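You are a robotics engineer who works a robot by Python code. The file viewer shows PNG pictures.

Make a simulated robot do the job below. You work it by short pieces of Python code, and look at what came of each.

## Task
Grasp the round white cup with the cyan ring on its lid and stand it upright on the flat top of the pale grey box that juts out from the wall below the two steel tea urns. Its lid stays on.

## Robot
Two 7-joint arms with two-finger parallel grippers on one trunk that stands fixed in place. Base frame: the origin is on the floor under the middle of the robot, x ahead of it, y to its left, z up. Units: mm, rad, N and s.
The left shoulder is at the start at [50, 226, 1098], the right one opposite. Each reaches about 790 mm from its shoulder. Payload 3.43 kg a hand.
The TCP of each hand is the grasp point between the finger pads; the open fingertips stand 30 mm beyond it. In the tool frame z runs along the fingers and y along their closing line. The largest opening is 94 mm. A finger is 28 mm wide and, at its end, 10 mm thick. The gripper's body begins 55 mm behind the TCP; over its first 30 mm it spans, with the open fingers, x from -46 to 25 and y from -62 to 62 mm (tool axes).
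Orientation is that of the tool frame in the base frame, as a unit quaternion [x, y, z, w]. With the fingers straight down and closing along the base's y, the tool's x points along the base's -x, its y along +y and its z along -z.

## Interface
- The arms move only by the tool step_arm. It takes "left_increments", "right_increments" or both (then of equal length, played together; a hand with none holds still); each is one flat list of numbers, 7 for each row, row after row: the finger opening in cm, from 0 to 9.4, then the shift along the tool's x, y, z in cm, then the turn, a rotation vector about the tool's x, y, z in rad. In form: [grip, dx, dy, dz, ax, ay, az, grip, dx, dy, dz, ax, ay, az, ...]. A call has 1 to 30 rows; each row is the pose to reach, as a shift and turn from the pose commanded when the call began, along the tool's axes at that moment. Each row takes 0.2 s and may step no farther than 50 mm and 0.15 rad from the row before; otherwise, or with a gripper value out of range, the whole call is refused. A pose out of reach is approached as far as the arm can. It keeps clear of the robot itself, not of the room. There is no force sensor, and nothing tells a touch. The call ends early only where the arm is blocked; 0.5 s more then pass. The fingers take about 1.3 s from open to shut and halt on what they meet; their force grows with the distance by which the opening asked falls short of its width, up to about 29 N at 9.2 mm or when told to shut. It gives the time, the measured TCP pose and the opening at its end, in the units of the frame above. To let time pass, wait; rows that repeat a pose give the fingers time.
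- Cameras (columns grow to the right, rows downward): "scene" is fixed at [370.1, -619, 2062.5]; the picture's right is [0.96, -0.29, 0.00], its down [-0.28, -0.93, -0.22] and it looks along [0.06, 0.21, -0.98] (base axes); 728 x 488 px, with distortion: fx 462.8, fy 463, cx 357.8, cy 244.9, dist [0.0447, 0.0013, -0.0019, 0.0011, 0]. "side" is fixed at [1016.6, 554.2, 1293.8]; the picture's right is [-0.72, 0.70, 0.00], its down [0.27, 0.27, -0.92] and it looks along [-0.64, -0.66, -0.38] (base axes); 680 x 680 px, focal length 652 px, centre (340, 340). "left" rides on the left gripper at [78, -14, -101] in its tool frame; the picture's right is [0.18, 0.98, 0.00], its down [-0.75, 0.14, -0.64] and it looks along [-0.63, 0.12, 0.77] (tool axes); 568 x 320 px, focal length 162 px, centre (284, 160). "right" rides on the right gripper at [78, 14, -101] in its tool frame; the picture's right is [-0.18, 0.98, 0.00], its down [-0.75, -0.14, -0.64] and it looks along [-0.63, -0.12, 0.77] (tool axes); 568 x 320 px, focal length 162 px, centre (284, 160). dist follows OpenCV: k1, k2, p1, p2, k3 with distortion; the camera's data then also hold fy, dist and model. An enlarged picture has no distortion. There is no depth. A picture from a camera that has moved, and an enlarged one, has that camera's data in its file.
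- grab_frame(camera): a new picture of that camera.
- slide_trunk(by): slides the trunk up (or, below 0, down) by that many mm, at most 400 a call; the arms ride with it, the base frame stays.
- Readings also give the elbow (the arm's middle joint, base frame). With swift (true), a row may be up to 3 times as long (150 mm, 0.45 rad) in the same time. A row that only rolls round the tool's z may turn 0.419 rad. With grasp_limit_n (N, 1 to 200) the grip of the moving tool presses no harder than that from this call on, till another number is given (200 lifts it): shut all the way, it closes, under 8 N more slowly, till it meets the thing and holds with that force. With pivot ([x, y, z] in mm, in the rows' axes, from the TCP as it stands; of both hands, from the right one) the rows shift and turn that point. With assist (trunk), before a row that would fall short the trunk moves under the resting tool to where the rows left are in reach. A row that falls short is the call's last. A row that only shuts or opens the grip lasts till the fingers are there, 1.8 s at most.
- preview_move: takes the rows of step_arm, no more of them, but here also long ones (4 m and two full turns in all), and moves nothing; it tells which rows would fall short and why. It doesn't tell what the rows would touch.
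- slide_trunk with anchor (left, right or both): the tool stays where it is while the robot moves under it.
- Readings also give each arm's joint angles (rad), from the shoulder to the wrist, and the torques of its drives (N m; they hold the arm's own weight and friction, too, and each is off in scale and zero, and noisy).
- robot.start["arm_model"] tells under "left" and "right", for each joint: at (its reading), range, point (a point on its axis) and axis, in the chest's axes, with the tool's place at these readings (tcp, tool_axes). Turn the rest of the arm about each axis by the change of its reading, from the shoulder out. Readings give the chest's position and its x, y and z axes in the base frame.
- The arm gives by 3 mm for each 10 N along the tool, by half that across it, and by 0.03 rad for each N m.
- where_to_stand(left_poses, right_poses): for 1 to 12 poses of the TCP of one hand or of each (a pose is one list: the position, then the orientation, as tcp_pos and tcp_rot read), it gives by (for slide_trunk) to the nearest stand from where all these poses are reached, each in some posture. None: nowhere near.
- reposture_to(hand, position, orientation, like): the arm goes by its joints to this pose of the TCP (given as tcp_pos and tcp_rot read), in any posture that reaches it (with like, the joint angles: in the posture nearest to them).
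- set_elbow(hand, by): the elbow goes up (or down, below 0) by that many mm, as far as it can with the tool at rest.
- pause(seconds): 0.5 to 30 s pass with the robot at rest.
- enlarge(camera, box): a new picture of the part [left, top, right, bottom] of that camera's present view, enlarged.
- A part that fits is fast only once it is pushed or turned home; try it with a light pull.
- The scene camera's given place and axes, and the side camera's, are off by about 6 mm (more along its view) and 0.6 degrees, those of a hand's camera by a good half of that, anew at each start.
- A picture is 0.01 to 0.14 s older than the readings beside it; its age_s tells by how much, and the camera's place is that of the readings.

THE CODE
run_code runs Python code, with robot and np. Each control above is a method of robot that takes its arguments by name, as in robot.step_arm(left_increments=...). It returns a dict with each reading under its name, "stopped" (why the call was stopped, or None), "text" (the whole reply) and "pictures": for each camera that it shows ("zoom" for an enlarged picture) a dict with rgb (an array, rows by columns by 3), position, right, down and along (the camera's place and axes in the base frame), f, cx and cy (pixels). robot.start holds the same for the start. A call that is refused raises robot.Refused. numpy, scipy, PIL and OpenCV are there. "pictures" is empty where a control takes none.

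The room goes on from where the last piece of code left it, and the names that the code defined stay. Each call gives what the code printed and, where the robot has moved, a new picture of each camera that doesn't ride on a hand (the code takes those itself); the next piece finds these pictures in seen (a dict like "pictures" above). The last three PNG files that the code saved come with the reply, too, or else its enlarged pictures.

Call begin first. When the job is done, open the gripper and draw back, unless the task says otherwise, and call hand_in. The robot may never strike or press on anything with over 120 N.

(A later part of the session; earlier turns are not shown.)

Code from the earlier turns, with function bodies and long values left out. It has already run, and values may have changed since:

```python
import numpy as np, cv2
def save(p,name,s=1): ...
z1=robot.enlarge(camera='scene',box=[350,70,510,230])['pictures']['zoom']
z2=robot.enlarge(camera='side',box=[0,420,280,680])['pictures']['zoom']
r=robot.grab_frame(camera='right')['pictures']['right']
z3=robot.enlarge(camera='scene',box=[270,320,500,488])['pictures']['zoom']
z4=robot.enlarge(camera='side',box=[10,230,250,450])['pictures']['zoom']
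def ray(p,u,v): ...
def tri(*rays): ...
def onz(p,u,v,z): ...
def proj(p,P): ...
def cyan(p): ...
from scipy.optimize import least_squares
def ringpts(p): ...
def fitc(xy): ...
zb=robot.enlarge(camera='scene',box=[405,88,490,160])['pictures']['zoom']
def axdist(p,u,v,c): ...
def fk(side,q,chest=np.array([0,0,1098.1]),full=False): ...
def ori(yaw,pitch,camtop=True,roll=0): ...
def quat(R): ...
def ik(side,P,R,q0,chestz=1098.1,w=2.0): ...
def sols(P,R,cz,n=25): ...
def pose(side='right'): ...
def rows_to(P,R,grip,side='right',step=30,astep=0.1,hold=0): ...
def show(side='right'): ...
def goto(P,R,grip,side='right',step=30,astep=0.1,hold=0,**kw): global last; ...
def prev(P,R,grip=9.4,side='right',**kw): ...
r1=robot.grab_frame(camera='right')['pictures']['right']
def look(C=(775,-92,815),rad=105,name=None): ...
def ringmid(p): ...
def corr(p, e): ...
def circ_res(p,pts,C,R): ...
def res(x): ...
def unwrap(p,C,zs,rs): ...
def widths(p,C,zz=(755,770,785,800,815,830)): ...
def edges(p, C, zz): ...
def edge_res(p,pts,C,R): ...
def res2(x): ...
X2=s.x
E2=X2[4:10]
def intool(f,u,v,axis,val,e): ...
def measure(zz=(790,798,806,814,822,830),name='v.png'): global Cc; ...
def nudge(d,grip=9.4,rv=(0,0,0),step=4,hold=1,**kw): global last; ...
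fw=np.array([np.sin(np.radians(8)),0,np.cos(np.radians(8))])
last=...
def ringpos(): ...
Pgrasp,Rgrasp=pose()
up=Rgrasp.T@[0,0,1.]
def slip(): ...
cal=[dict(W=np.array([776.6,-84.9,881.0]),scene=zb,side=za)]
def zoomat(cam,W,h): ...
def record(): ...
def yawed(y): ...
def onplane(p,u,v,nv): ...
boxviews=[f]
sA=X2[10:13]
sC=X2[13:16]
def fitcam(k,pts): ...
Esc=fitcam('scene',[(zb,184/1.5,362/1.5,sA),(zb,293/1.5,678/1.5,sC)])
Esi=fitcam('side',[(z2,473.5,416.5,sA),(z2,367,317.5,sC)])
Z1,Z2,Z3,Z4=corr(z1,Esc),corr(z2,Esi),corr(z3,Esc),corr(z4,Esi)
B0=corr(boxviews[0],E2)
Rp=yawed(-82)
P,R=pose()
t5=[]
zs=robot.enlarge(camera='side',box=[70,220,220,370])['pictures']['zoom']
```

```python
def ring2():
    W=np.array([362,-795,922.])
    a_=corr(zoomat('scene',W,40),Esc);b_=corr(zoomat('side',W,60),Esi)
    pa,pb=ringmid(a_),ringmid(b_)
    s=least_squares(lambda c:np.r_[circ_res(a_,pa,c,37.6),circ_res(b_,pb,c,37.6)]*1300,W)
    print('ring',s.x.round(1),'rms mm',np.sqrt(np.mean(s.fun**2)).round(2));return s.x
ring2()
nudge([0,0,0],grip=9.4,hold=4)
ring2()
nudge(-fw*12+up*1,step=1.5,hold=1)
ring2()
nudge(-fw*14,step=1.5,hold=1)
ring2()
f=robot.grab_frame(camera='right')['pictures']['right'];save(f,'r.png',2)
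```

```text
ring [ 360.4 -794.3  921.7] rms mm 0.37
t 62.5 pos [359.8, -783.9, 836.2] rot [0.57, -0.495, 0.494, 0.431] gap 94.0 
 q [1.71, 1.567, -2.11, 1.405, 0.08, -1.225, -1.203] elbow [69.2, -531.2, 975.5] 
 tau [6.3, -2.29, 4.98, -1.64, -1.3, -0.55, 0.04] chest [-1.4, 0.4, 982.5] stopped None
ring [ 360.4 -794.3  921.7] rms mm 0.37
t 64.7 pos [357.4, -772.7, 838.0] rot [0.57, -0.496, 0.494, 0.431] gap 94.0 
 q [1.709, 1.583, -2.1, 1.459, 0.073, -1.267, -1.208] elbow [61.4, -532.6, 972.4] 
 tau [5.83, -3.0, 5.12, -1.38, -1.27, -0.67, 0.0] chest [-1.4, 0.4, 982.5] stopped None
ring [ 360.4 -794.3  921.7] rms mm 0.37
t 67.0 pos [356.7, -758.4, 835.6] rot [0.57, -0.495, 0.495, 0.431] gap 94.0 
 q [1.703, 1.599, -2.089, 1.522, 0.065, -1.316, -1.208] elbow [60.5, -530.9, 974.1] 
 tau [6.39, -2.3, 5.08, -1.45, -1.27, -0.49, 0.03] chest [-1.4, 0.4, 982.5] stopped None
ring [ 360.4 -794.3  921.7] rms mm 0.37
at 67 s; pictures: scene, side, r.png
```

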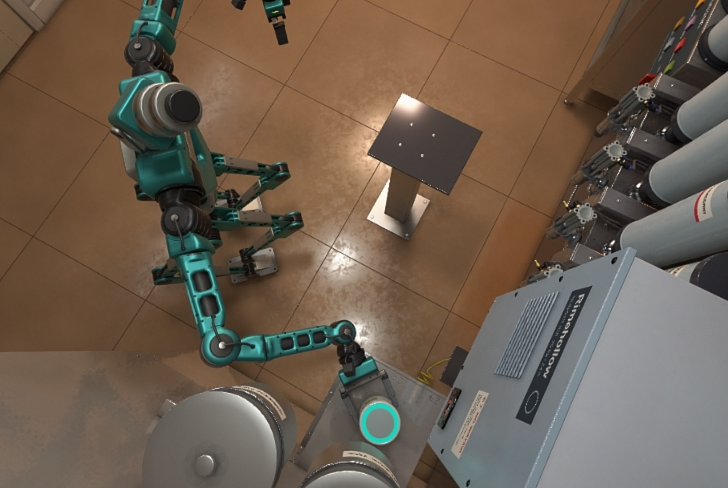

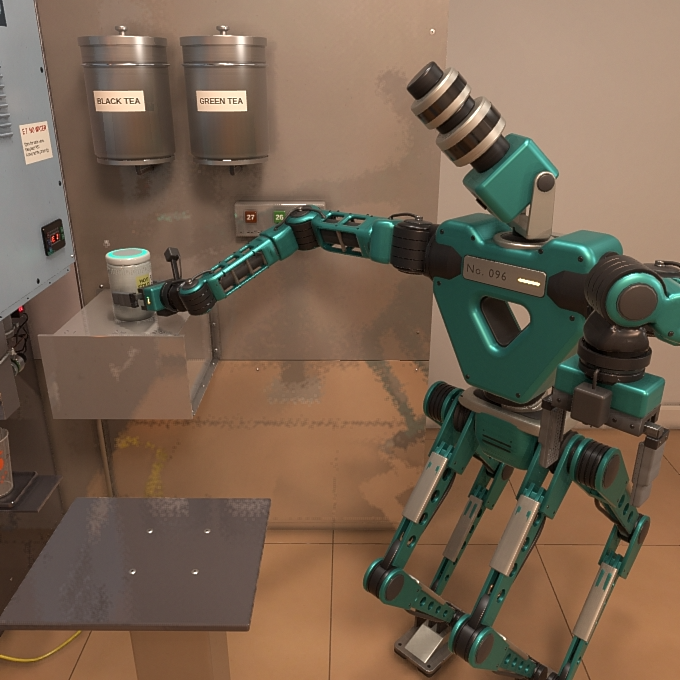

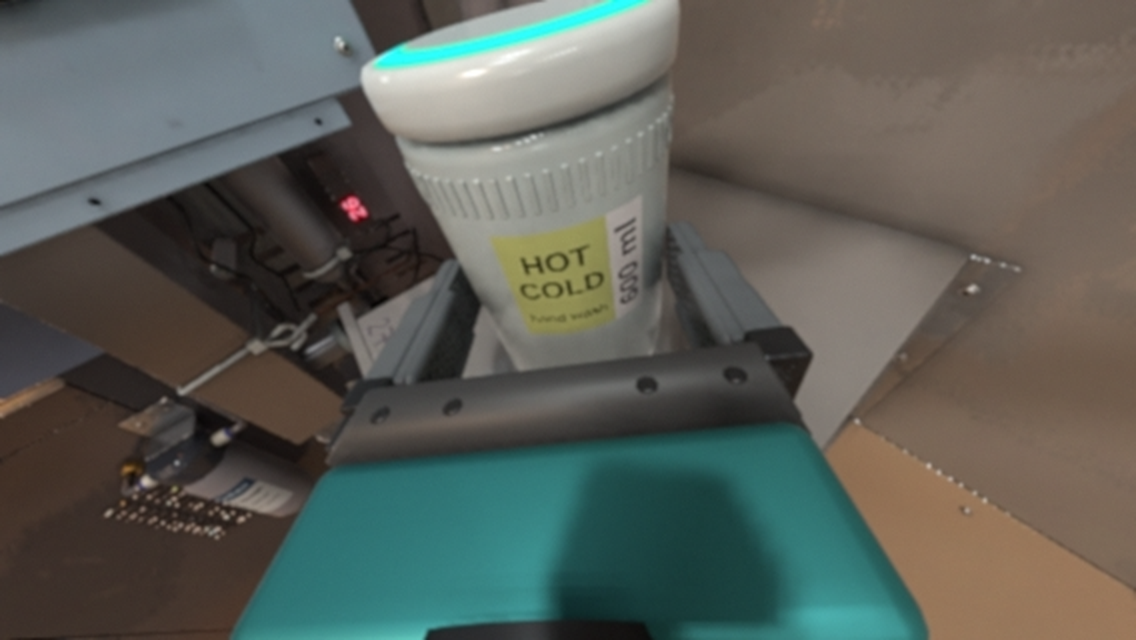

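```python
nudge(-fw*55+up*10,step=5,hold=1)
ring2()
for P,y in [([410,-610,905],-74),([500,-480,930],-52)]:
    prev(P,yawed(y),9.4)
    goto(P,yawed(y),9.4,step=14,astep=0.05,hold=1)
    if last['stopped']: break
last=robot.pause(seconds=2)
W=ring2();print('u',W@[.70,-.715,0],'n',W@[.715,.70,0])
zs=robot.enlarge(camera='side',box=[20,210,240,430])['pictures']['zoom'];save(zs,'zs.png',1.3)
zc=robot.enlarge(camera='scene',box=[270,320,500,488])['pictures']['zoom'];save(zc,'zc.png',1.3)
```

```text
t 69.9 pos [349.1, -702.3, 847.3] rot [0.57, -0.495, 0.495, 0.431] gap 94.0 
 q [1.693, 1.649, -2.042, 1.756, 0.049, -1.508, -1.236] elbow [42.8, -532.6, 971.4] 
 tau [4.9, -2.17, 5.18, -0.9, -1.4, -0.55, 0.1] chest [-1.4, 0.4, 982.5] stopped None
ring [ 360.4 -794.3  921.7] rms mm 0.37
every row is in reach
t 72.1 pos [410.6, -609.3, 904.7] rot [0.6, -0.458, 0.523, 0.396] gap 94.0 
 q [1.735, 1.511, -1.911, 1.929, 0.108, -1.691, -1.377] elbow [88.9, -529.7, 984.1] 
 tau [6.9, -2.47, 5.31, -0.96, -1.44, -0.33, 0.09] chest [-1.4, 0.4, 982.5] stopped None
every row is in reach
t 75.0 pos [496.8, -481.0, 928.6] rot [0.677, -0.33, 0.59, 0.29] gap 94.0 
 q [1.745, 1.285, -1.902, 2.025, 0.119, -1.62, -1.398] elbow [154.2, -509.7, 1003.0] 
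 tau [9.25, -1.47, 5.38, -0.71, -1.41, -0.22, 0.03] chest [0.2, -0.0, 992.2] stopped None
ring [ 360.4 -794.3  921.7] rms mm 0.37
u 820.1846707621262 n -298.2873774514112
at 77 s; pictures: scene, side, zs.png, zc.png
```

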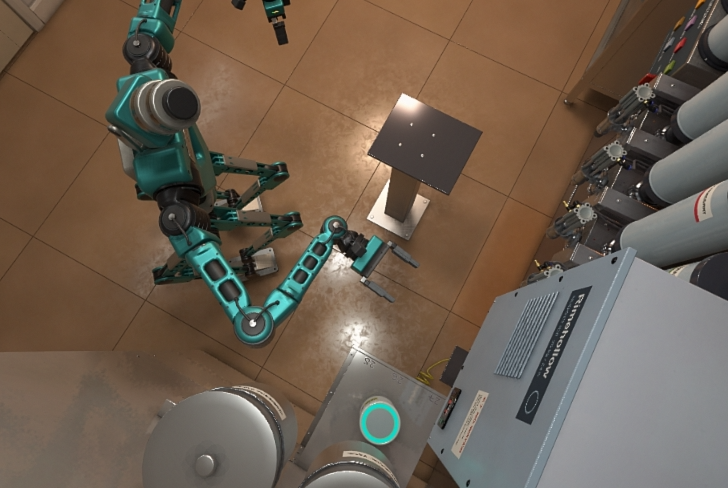

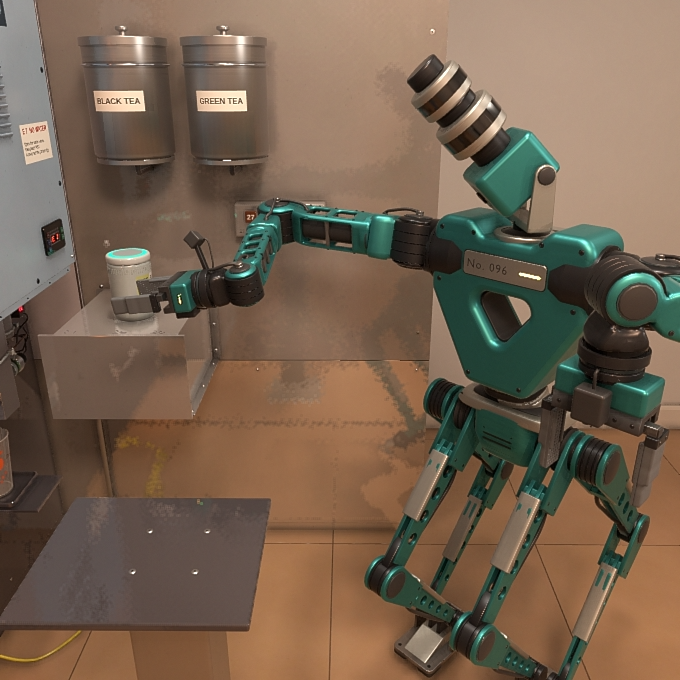

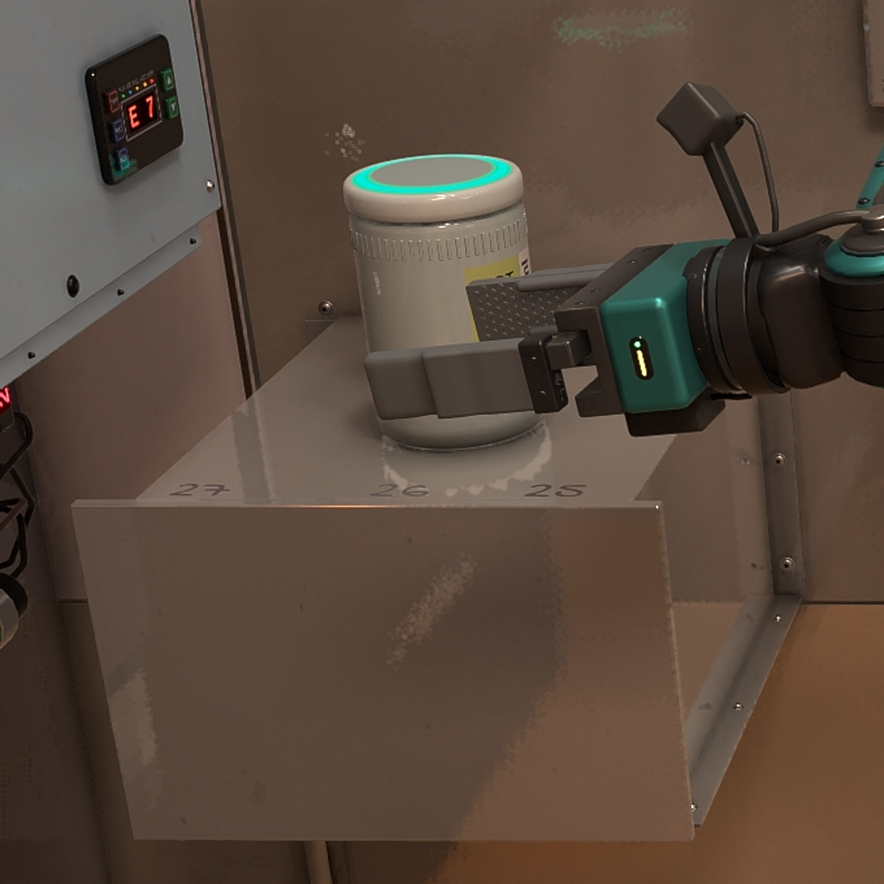

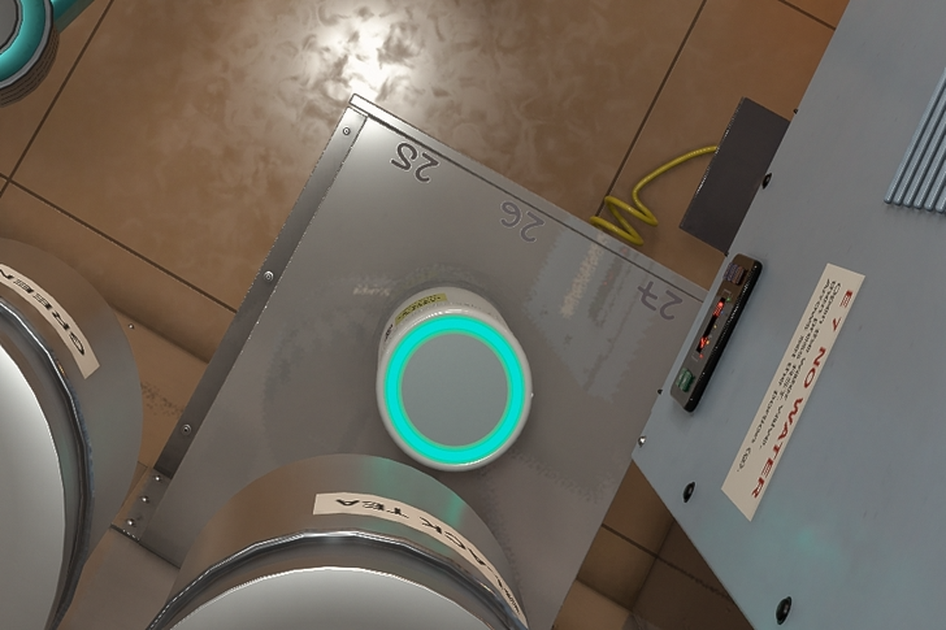

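Request:
hand_in()

```text
Handed in.
```

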